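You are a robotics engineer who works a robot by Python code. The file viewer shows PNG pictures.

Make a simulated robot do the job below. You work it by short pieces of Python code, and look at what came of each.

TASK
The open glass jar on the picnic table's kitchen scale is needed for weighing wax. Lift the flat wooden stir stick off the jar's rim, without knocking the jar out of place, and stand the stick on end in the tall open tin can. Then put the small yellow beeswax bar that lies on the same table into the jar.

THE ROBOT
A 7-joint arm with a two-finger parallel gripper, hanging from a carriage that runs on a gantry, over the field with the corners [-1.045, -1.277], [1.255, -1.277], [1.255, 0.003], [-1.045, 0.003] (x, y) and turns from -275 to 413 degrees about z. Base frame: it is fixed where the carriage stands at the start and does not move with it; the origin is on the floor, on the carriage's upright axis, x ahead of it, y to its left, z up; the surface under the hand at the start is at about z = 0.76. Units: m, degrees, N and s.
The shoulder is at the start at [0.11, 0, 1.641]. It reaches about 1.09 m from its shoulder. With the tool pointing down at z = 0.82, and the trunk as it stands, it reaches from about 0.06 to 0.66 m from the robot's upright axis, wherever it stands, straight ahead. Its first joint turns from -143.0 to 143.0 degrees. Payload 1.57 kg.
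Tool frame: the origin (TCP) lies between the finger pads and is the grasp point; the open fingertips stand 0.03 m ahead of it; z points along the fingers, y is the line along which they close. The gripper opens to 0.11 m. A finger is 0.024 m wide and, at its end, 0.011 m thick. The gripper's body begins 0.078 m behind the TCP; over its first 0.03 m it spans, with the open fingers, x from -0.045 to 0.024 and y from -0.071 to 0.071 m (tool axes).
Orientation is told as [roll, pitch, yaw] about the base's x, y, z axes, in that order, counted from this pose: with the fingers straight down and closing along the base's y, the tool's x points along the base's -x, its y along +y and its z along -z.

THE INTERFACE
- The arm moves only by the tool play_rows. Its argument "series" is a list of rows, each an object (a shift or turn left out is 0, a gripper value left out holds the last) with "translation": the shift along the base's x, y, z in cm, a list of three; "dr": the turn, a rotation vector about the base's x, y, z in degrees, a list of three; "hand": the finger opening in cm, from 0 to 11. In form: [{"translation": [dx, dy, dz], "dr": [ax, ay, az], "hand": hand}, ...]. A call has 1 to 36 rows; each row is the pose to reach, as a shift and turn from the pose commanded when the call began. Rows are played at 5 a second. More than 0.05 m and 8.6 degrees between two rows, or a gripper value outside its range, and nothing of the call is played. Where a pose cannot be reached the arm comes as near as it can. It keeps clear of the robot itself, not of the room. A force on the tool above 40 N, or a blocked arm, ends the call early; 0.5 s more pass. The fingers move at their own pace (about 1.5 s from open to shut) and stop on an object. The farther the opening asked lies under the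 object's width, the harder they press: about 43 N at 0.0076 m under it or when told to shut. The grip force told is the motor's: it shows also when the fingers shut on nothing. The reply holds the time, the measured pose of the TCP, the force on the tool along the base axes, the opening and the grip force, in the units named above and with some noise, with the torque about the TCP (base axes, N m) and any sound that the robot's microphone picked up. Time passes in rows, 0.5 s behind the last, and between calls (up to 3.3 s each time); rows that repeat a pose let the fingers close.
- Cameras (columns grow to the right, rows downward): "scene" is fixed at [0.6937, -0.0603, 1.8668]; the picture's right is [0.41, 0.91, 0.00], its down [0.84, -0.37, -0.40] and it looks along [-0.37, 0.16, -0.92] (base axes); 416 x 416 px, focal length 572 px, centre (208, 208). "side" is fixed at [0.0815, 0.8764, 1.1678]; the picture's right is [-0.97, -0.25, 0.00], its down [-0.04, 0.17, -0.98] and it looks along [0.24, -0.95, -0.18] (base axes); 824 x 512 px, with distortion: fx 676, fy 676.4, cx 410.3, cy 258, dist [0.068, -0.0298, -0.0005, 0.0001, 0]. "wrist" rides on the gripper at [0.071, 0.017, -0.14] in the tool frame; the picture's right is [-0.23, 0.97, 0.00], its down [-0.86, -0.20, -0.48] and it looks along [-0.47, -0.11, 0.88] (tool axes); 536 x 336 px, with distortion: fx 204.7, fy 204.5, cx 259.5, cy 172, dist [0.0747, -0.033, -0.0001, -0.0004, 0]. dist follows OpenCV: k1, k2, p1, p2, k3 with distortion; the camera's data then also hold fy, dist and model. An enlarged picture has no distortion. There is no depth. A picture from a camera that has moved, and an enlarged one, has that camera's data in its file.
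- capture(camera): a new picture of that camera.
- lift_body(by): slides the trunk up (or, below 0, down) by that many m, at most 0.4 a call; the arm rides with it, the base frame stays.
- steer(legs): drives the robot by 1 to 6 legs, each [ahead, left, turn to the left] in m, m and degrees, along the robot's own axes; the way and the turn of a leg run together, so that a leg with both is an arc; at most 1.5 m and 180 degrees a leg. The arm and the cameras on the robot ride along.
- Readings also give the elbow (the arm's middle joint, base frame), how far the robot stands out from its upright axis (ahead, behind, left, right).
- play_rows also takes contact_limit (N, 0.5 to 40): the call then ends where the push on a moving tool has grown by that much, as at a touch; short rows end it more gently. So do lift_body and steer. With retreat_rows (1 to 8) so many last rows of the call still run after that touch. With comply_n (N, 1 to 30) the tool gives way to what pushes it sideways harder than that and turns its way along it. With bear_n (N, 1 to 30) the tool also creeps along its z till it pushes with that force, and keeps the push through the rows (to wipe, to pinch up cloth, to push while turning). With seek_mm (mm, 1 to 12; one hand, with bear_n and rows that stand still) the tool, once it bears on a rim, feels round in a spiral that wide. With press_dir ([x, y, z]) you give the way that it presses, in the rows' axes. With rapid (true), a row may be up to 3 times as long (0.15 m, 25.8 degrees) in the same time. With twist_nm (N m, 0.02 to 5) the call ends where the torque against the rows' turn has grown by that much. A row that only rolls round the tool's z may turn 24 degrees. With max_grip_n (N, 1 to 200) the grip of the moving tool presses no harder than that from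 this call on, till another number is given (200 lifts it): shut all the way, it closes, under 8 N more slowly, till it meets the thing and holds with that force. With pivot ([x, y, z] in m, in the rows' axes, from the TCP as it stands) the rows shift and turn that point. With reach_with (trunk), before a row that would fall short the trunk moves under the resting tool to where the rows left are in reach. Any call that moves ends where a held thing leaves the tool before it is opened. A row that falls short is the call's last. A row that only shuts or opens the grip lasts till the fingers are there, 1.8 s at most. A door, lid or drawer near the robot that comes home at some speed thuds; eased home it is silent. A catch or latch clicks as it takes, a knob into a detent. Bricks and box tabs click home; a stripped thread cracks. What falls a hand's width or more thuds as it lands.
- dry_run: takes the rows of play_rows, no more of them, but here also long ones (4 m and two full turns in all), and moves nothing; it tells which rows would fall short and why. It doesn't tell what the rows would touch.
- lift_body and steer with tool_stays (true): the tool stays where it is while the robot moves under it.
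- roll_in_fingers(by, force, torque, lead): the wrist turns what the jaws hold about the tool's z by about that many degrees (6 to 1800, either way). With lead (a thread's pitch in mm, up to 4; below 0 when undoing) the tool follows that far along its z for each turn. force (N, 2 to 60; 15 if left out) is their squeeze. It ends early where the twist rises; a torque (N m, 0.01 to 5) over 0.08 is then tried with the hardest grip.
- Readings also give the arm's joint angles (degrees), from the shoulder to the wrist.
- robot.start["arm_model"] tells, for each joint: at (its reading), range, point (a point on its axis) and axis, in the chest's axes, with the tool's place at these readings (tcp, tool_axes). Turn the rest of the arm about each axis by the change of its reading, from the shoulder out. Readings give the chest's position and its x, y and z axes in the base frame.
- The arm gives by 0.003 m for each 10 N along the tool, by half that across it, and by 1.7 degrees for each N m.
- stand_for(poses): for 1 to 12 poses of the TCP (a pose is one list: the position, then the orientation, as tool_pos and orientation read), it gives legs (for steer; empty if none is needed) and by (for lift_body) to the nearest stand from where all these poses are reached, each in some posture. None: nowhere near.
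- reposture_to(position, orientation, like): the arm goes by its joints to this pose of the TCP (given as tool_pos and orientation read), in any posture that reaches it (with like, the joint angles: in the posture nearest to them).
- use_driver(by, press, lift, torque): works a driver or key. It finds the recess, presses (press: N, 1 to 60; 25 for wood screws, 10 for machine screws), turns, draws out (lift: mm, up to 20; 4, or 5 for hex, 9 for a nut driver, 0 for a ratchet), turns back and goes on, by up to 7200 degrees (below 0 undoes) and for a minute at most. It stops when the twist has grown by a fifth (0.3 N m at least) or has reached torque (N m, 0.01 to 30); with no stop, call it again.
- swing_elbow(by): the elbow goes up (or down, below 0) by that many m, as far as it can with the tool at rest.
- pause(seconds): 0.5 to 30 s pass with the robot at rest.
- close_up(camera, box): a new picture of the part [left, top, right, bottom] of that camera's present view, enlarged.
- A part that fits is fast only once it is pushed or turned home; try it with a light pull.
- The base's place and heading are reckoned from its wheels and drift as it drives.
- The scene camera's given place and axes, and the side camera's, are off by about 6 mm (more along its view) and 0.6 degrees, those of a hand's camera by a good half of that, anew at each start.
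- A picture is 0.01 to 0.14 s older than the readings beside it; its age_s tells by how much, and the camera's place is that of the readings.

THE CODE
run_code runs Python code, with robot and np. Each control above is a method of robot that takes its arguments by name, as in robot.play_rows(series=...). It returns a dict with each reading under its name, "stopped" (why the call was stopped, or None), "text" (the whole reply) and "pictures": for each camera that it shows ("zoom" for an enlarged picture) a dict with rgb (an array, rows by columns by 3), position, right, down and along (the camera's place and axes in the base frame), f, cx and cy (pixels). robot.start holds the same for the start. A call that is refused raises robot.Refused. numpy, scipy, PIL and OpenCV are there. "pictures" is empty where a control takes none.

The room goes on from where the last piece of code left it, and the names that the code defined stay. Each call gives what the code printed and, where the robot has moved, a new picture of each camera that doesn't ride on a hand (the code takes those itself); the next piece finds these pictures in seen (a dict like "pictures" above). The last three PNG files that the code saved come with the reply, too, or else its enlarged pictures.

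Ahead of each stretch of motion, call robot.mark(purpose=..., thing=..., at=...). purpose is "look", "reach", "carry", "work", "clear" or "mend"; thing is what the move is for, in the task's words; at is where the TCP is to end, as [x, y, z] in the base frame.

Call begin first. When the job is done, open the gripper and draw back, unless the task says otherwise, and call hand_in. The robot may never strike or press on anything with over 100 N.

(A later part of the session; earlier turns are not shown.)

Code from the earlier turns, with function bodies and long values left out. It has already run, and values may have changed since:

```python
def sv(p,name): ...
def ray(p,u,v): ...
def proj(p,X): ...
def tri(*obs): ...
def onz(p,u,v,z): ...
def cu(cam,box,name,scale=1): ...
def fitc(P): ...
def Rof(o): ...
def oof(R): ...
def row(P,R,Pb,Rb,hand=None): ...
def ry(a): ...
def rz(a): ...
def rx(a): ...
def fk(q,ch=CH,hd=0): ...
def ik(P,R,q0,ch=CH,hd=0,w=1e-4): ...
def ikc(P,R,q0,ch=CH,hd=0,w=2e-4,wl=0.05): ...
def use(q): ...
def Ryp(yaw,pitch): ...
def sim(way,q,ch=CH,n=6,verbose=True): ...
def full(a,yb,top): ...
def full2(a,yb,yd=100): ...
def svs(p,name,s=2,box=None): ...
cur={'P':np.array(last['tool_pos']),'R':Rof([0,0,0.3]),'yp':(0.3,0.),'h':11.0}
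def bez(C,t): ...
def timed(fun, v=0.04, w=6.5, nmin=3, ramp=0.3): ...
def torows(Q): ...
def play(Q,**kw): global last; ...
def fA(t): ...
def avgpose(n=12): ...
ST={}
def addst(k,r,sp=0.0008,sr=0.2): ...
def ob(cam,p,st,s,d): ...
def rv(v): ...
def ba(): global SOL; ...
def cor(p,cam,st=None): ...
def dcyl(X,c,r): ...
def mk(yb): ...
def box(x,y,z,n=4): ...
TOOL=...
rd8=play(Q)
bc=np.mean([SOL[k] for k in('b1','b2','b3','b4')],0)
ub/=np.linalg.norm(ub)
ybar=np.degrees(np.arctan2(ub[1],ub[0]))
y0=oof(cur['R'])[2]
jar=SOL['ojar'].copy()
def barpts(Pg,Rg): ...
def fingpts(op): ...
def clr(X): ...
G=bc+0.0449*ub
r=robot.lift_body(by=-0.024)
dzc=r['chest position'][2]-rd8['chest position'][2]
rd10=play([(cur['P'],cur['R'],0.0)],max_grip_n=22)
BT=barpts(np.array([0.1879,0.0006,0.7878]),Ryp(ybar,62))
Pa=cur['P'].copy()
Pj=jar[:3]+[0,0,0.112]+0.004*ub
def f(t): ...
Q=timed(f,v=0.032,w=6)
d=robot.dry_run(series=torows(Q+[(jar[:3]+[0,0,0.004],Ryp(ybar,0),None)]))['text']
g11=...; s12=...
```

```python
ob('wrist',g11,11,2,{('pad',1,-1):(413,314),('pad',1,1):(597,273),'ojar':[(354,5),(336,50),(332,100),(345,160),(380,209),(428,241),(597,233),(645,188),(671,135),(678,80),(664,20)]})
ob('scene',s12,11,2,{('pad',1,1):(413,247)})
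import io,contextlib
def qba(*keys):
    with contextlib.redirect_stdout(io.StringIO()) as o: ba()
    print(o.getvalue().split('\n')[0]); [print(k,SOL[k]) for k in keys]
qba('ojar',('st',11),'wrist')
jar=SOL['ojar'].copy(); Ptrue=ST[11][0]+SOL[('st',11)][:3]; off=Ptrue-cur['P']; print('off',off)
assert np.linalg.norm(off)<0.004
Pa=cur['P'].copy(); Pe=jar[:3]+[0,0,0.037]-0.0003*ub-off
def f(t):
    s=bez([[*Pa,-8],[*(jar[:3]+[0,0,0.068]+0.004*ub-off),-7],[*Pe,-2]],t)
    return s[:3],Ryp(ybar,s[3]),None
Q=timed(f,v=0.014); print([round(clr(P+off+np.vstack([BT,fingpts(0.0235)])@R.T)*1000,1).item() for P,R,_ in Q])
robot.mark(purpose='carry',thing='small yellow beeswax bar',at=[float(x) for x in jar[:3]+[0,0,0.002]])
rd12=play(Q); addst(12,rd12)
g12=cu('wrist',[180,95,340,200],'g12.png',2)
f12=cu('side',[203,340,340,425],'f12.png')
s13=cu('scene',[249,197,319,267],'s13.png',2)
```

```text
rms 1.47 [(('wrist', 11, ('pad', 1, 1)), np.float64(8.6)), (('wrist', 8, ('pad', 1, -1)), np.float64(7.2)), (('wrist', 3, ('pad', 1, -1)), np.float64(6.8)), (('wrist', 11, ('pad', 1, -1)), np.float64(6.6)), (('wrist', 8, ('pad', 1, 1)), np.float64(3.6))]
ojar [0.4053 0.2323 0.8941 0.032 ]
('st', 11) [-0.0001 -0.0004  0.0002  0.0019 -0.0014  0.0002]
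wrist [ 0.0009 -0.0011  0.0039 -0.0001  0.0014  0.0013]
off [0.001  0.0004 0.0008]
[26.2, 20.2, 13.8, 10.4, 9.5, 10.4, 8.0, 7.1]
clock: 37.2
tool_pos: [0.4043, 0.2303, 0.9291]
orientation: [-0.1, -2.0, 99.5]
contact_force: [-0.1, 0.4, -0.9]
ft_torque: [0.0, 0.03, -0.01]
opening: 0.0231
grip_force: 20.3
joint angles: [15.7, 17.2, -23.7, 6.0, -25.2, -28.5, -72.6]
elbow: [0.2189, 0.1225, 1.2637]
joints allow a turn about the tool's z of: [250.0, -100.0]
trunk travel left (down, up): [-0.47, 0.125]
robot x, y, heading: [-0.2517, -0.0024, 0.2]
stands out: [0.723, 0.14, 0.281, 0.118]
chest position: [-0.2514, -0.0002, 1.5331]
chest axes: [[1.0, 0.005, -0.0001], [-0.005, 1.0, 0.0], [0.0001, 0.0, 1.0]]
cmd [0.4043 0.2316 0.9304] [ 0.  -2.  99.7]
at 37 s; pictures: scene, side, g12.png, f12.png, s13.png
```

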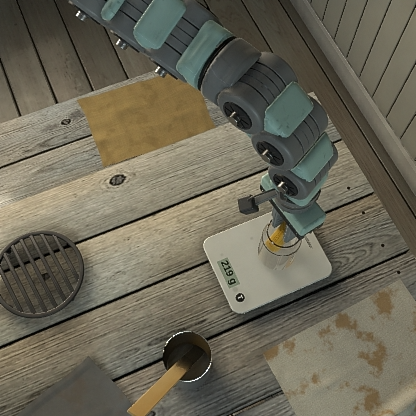

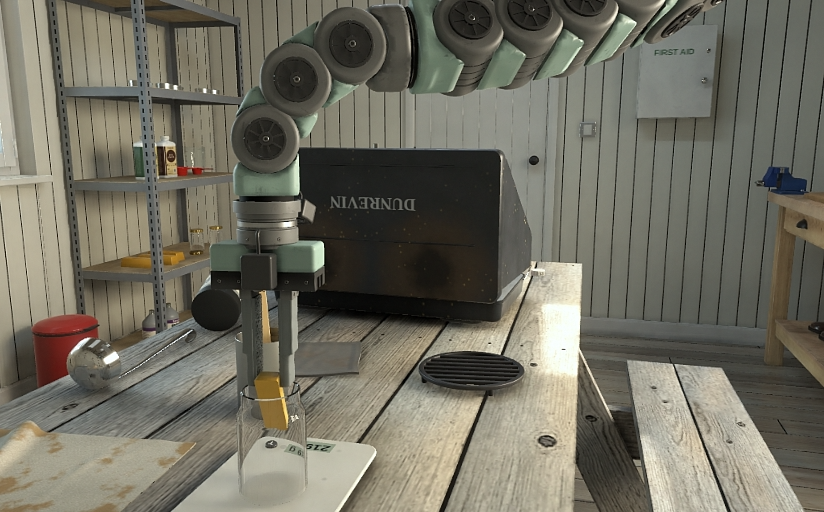

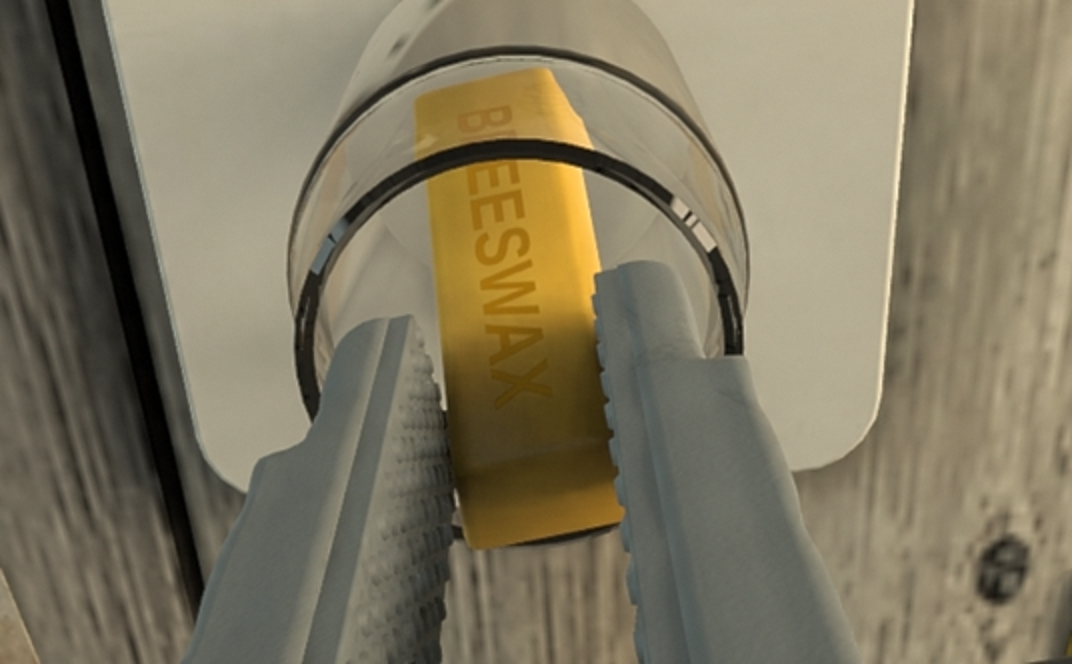

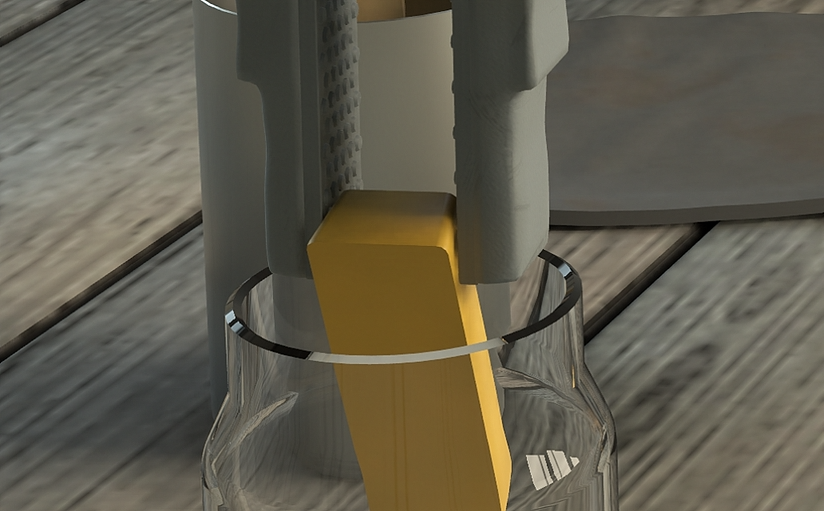

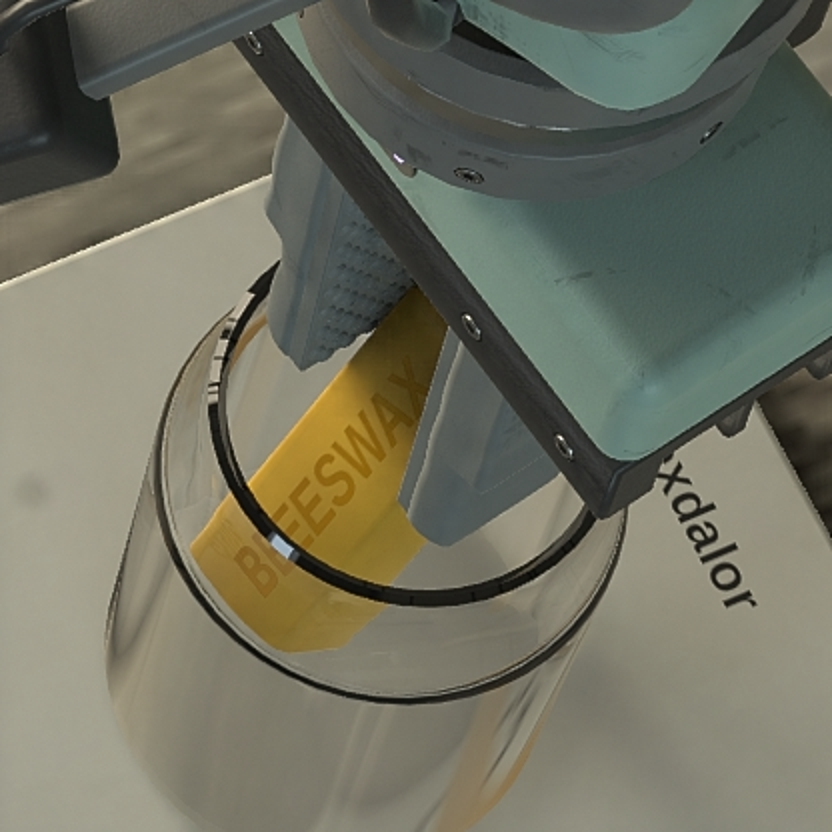

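```python
ob('wrist',g12,12,2,{'ojar':[(310,418),(294,350),(303,285),(340,218),(400,169),(460,146),(520,139),(600,151),(672,193),(720,250),(743,320),(743,350),(540,546),(600,534)]})
ob('scene',s13,12,2,{('pad',1,1):(302,371),('pad',1,-1):(397,499)})
ob('side',f12,12,1,{('pad',-1,1):(460,284)})
qba('ojar',('st',12))
jar=SOL['ojar'].copy(); Ptrue=ST[12][0]+SOL[('st',12)][:3]; off=Ptrue-cur['P']; print('off',off,'rel',Ptrue-jar[:3])
assert np.linalg.norm(off)<0.004
Pa=cur['P'].copy(); Pe=jar[:3]+[0,0,0.001]-0.0005*ub-off; print(Pe-Pa)
def f(t): return bez([Pa,np.r_[Pe[:2],Pa[2]-0.008],Pe],t),Ryp(ybar,-2),None
Q=timed(f,v=0.005); print([round(clr(P+off+np.vstack([BT,fingpts(0.0235)])@R.T)*1000,1).item() for P,R,_ in Q])
rd13=play(Q,contact_limit=3); addst(13,rd13)
g13=cu('wrist',[180,115,340,220],'g13.png',2)
f13=cu('side',[160,360,400,510],'f13.png')
s14=cu('scene',[210,197,320,307],'s14.png',2)
```

```text
rms 1.42 [(('wrist', 11, ('pad', 1, 1)), np.float64(9.0)), (('wrist', 3, ('pad', 1, -1)), np.float64(7.1)), (('wrist', 8, ('pad', 1, -1)), np.float64(6.9)), (('wrist', 11, ('pad', 1, -1)), np.float64(6.8)), (('wrist', 8, ('pad', 1, 1)), np.float64(3.6))]
ojar [0.4051 0.2325 0.8939 0.0321]
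('st', 12) [ 0.0001 -0.0002  0.0005 -0.0005  0.0008 -0.0003]
off [ 0.0001 -0.0015 -0.0007] rel [-0.0007 -0.0025  0.0357]
[ 0.0008  0.002  -0.0347]
[5.1, 3.5, 3.3, 3.5, 3.6, 3.6, 3.7, 3.7, 3.7, 3.7]
clock: 39.8
tool_pos: [0.4053, 0.2342, 0.8957]
orientation: [-0.2, -2.0, 99.5]
contact_force: [-0.3, 0.2, -0.4]
ft_torque: [-0.03, 0.0, -0.02]
opening: 0.0231
grip_force: 21.0
joint angles: [9.0, 19.2, -18.9, 2.9, -17.7, -25.1, -70.5]
elbow: [0.235, 0.1241, 1.259]
joints allow a turn about the tool's z of: [250.0, -100.0]
trunk travel left (down, up): [-0.47, 0.125]
robot x, y, heading: [-0.2517, -0.0024, 0.2]
stands out: [0.725, 0.14, 0.285, 0.118]
chest position: [-0.2514, -0.0001, 1.5331]
chest axes: [[1.0, 0.005, -0.0001], [-0.005, 1.0, 0.0], [0.0001, 0.0, 1.0]]
cmd [0.4051 0.2336 0.8957] [ 0.  -2.  99.7]
at 40 s; pictures: scene, side, g13.png, f13.png, s14.png
```

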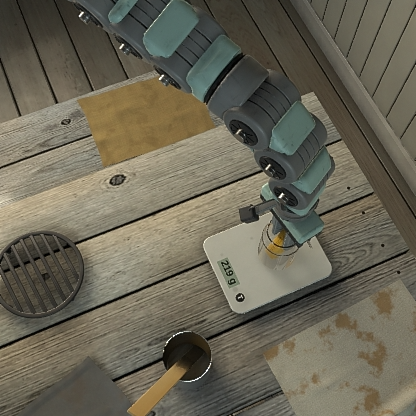

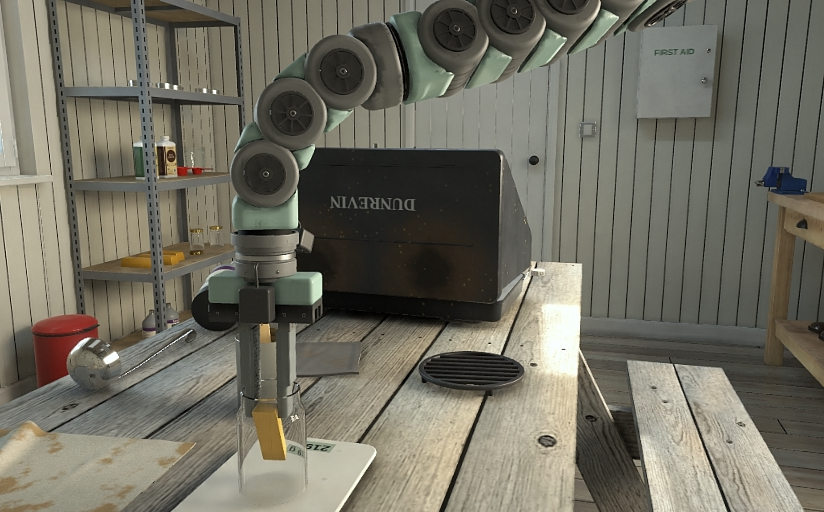

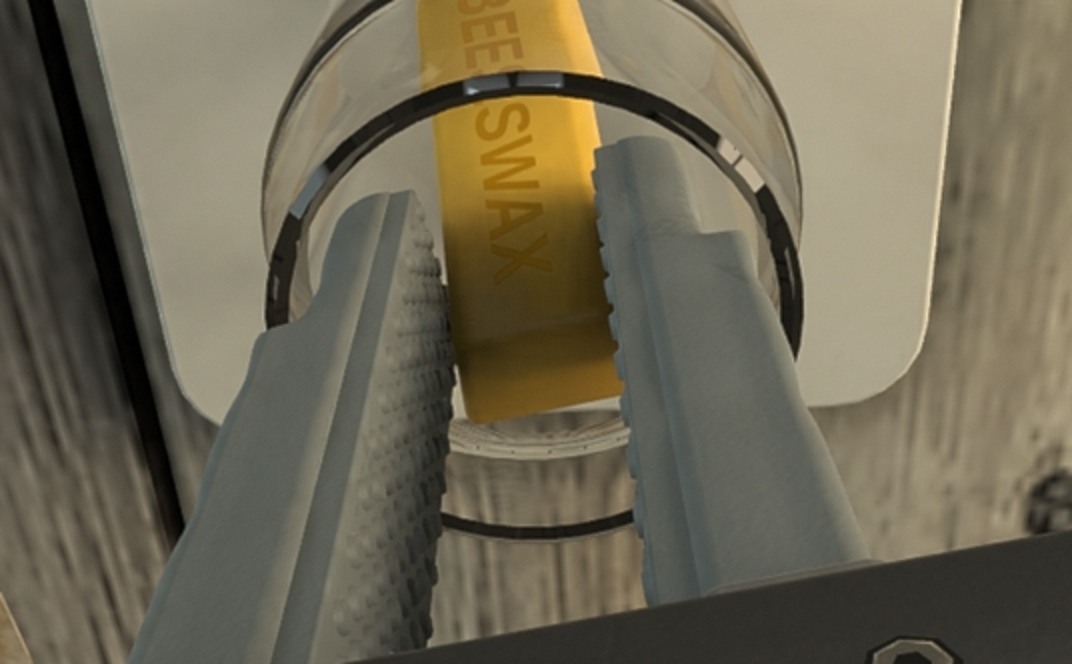

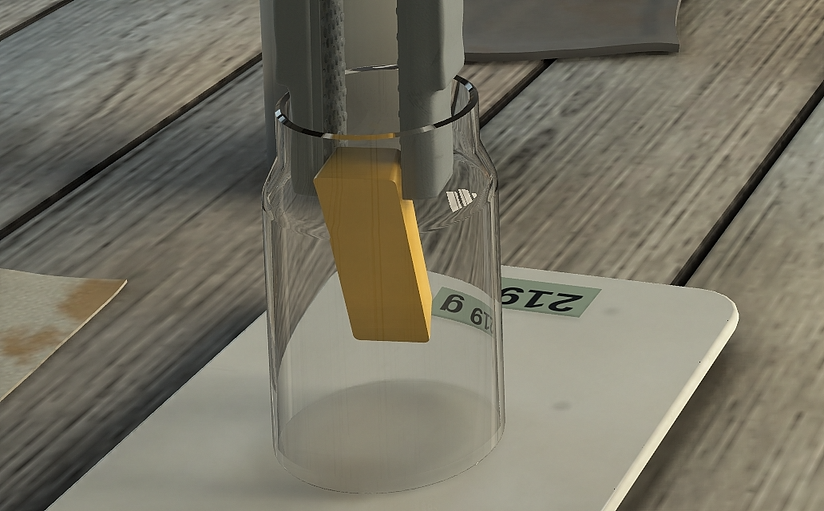

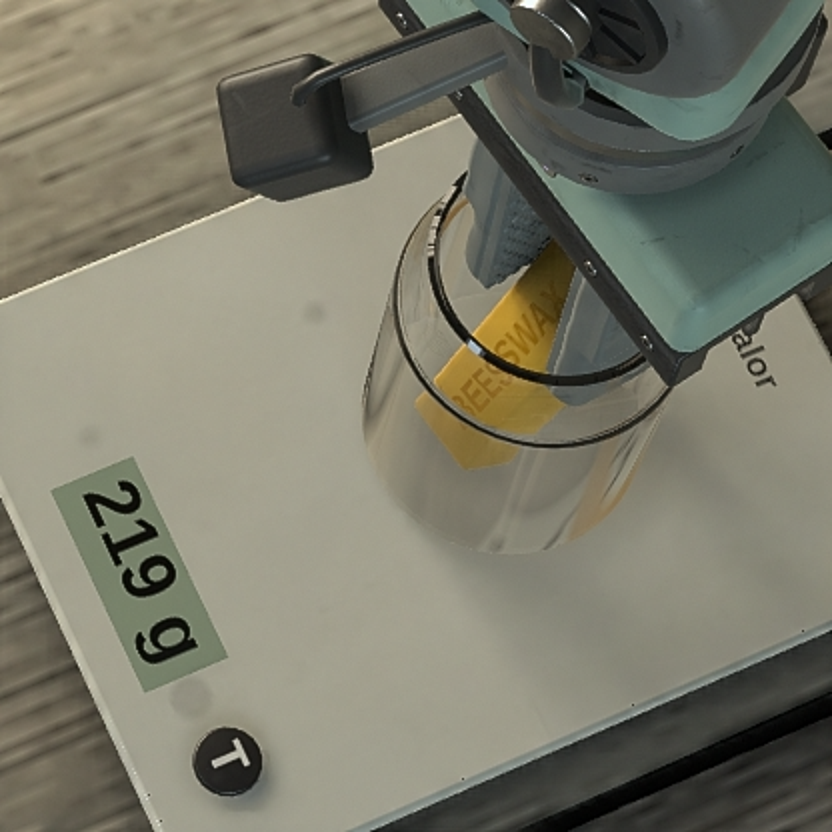

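```python
robot.mark(purpose='clear',thing='small yellow beeswax bar',at=[float(x) for x in cur['P']+[0,0,0.15]])
rd14=play([(cur['P'],cur['R'],2.8)])
g14=cu('wrist',[150,60,370,220],'g14.png',2)
f14=cu('side',[160,360,400,510],'f14.png')
s15=cu('scene',[210,197,320,307],'s15.png',2)
```

```text
clock: 40.6
tool_pos: [0.4056, 0.2328, 0.8957]
orientation: [-0.2, -2.0, 99.5]
contact_force: [0.1, 0.0, -0.5]
mean force: [0.33, -0.05, -0.04]
ft_torque: [0.01, 0.01, 0.02]
opening: 0.0283
grip_force: 0.1
joint angles: [9.4, 19.1, -19.1, 3.0, -18.1, -25.1, -70.6]
elbow: [0.2367, 0.1217, 1.26]
joints allow a turn about the tool's z of: [250.0, -100.0]
trunk travel left (down, up): [-0.47, 0.125]
robot x, y, heading: [-0.2517, -0.0024, 0.2]
stands out: [0.724, 0.14, 0.284, 0.118]
chest position: [-0.2514, -0.0001, 1.5331]
chest axes: [[1.0, 0.005, 0.0], [-0.005, 1.0, 0.0], [0.0, 0.0, 1.0]]
cmd [0.4051 0.2336 0.8957] [ 0.  -2.  99.7]
at 41 s; pictures: scene, side, g14.png, f14.png, s15.png
```

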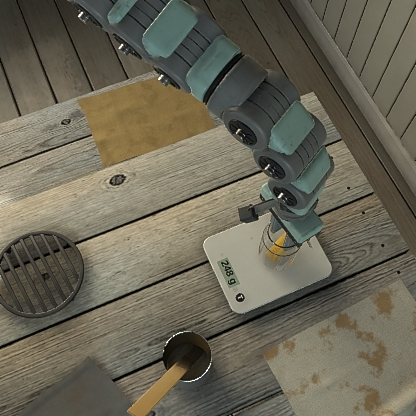

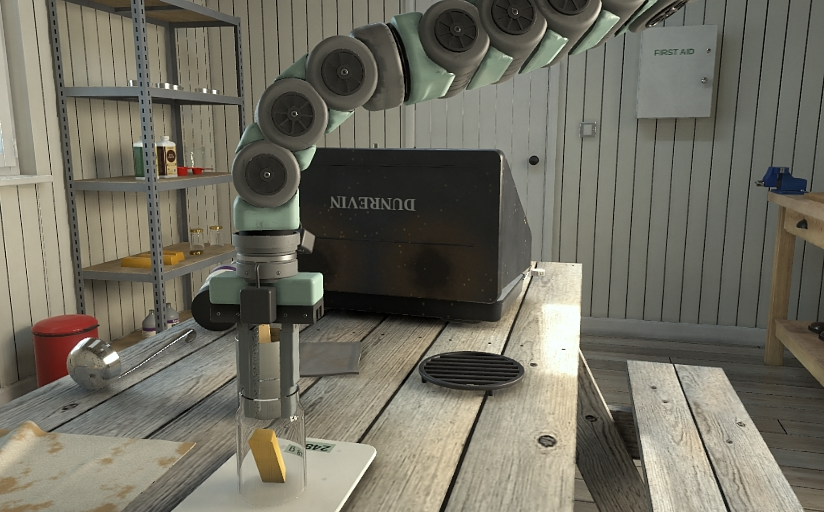

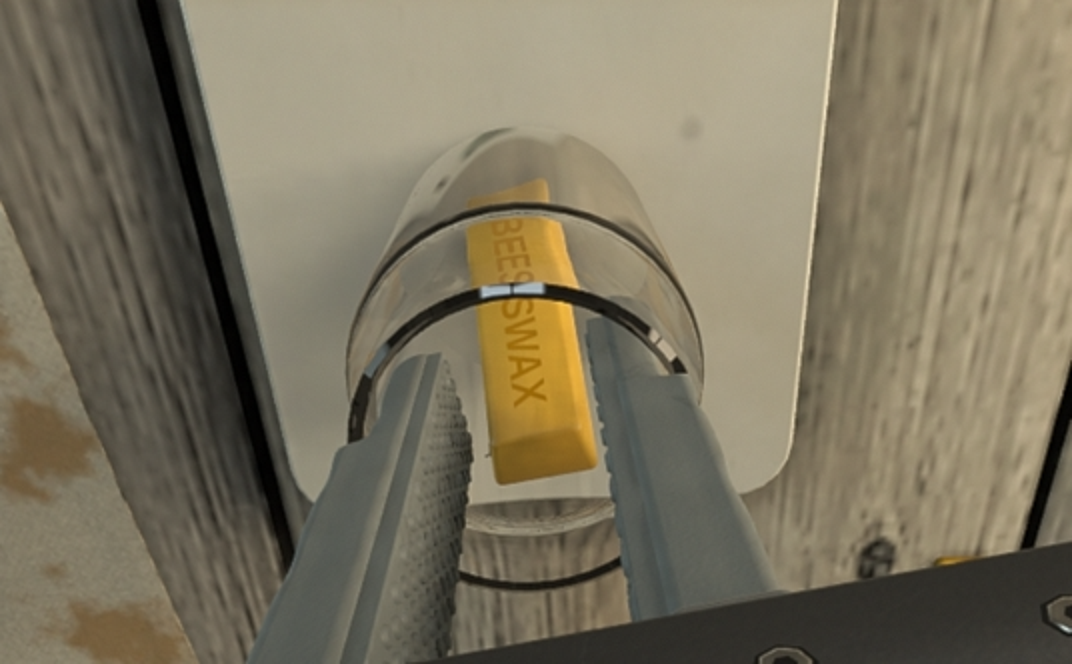

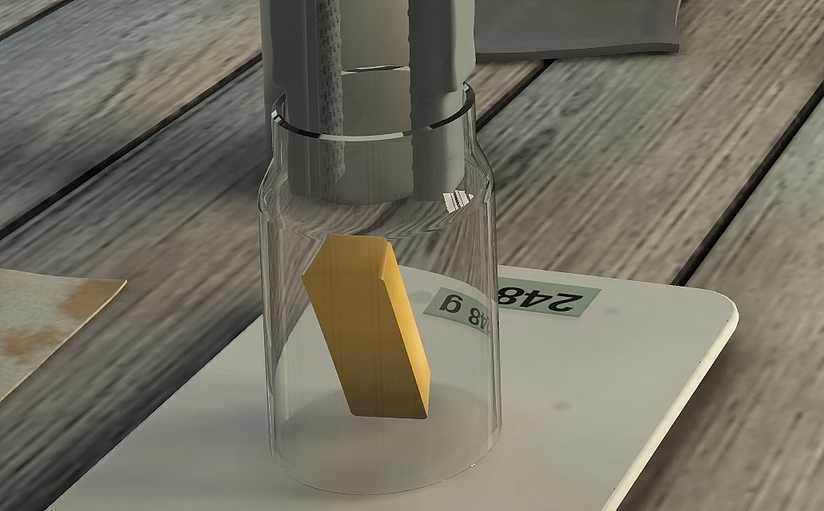

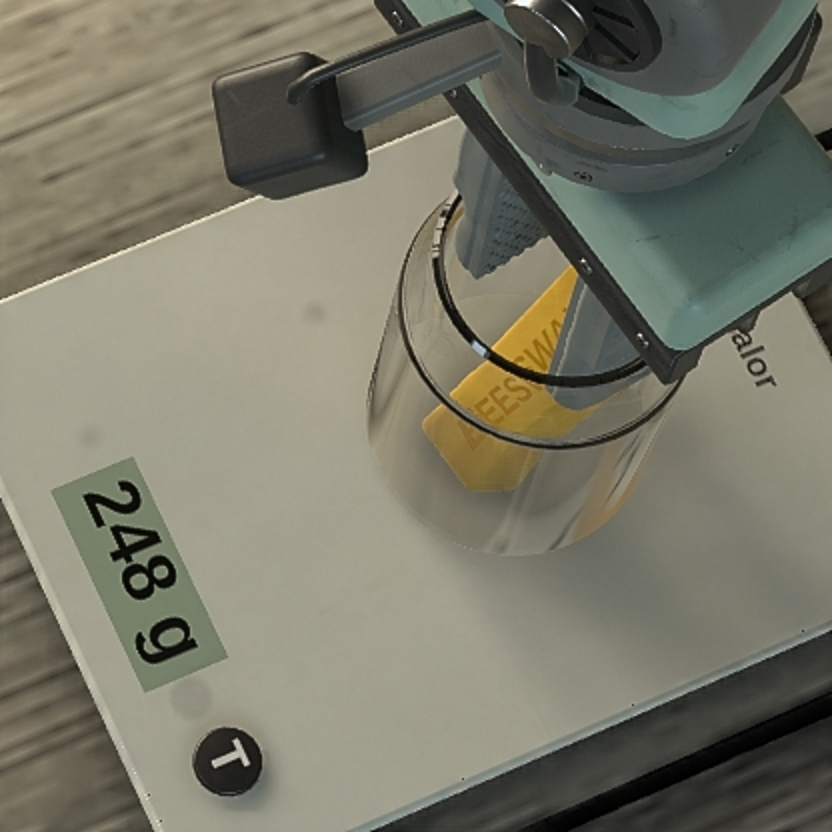

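```python
Pa=cur['P'].copy(); Ra=cur['R'].copy(); sh=np.array([0.0006,0.001,0])
zs=[0.003,0.009,0.018,0.029,0.043,0.061,0.083,0.105,0.123,0.135,0.14]
Q=[(Pa+sh+[0,0,z],Ra,2.8 if z<0.07 else 8.0) for z in zs]
d=robot.dry_run(series=torows(Q))['text']; print(d)
if d.startswith('every'):
    robot.mark(purpose='clear',thing='glass jar',at=[float(x) for x in Q[-1][0]])
    rd15=play(Q)
    f15=cu('side',[60,210,540,510],'f15.png')
    s16=cu('scene',[120,190,346,416],'s16.png',2)
    j4=cu('scene',[249,197,319,267],'j4.png',2)
```

```text
every row is in reach
clock: 43.2
tool_pos: [0.4049, 0.2342, 1.0349]
orientation: [-0.2, -2.1, 99.5]
contact_force: [0.3, 0.4, -0.6]
ft_torque: [0.03, -0.01, 0.02]
opening: 0.0802
grip_force: 0.1
joint angles: [24.3, 16.7, -32.4, 8.9, -34.4, -34.1, -74.0]
elbow: [0.2098, 0.1312, 1.3147]
joints allow a turn about the tool's z of: [250.0, -110.0]
trunk travel left (down, up): [-0.47, 0.125]
robot x, y, heading: [-0.2517, -0.0024, 0.2]
stands out: [0.723, 0.14, 0.284, 0.123]
chest position: [-0.2514, -0.0002, 1.5331]
chest axes: [[1.0, 0.0049, -0.0001], [-0.0049, 1.0, 0.0], [0.0001, 0.0, 1.0]]
cmd [0.4057 0.2346 1.0357] [ 0.  -2.  99.7]
at 43 s; pictures: scene, side, f15.png, s16.png, j4.png
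```

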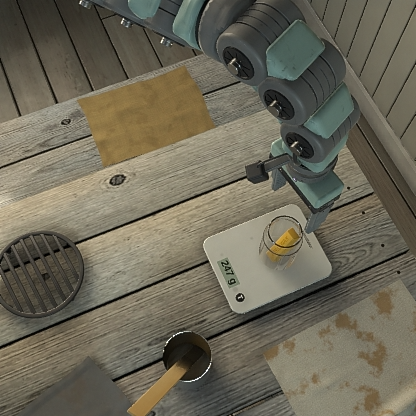

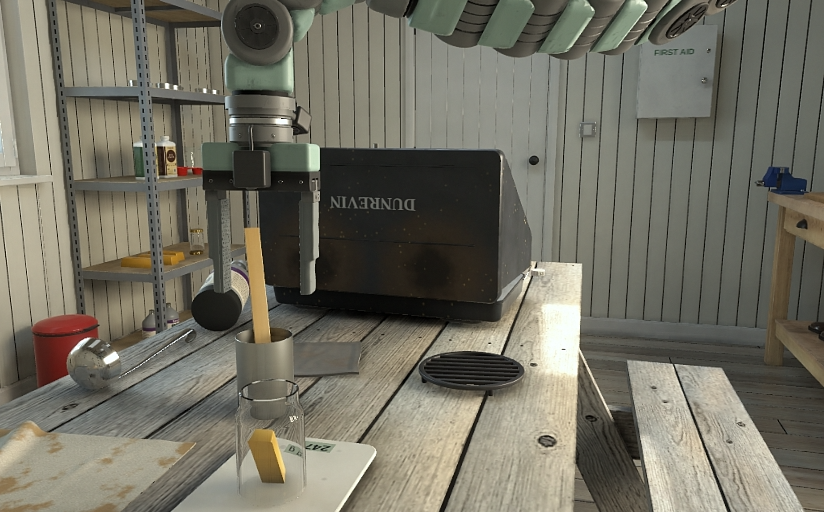

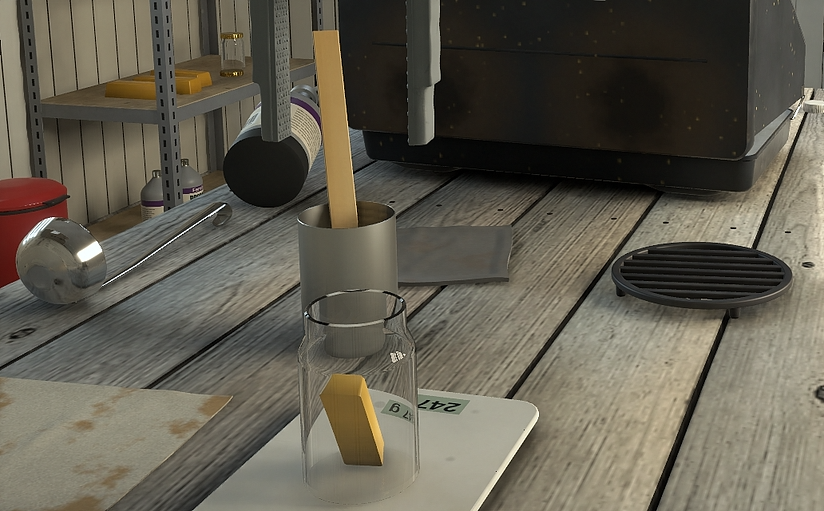

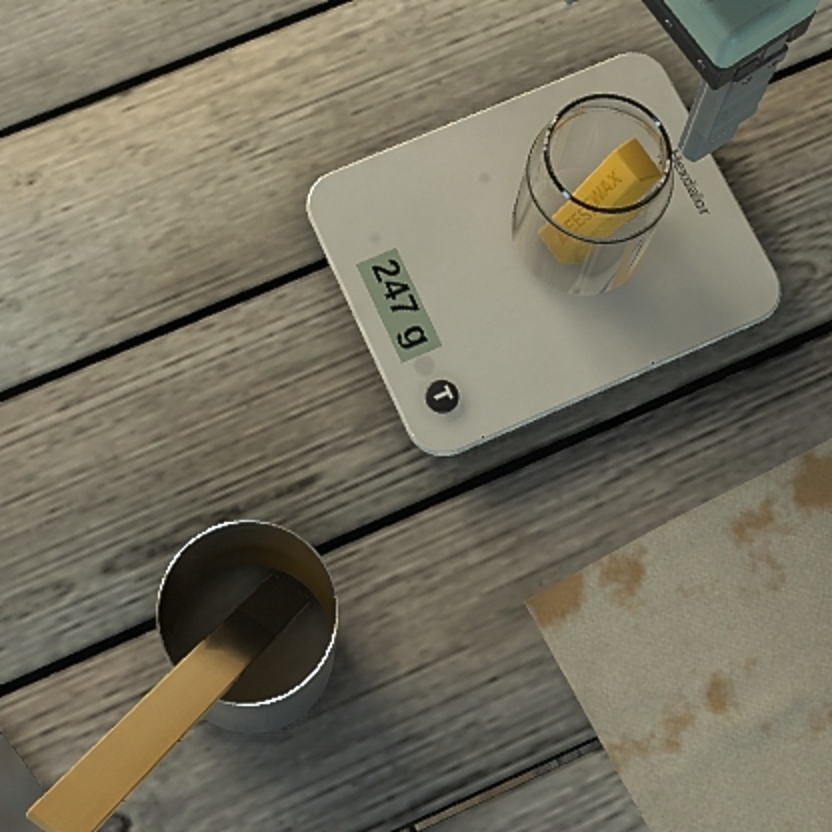

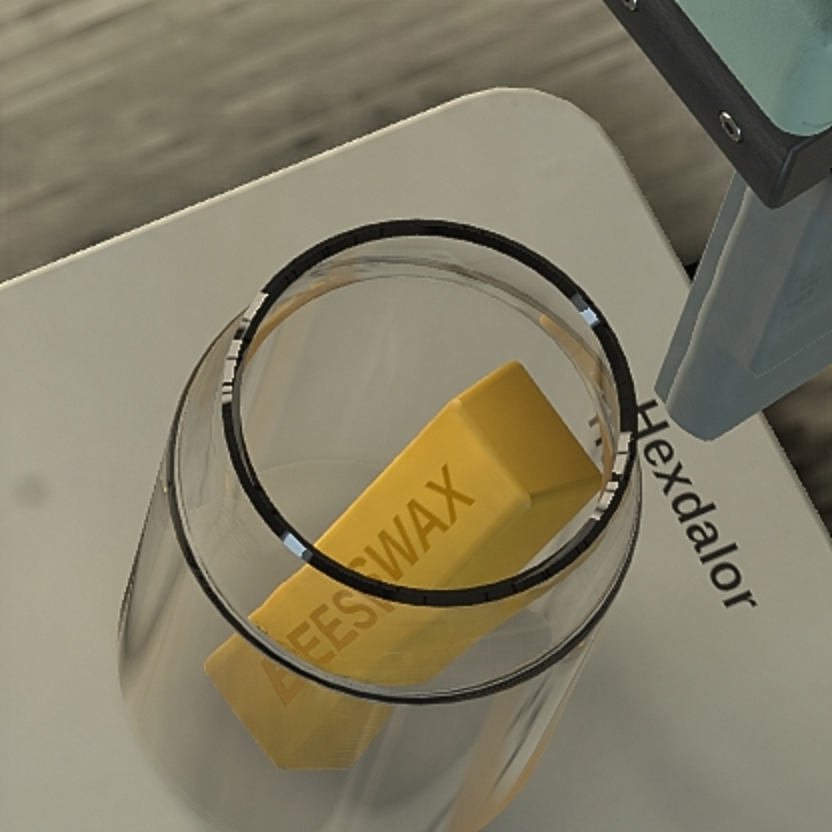

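Request:
hand_in()

```text
Handed in.
```

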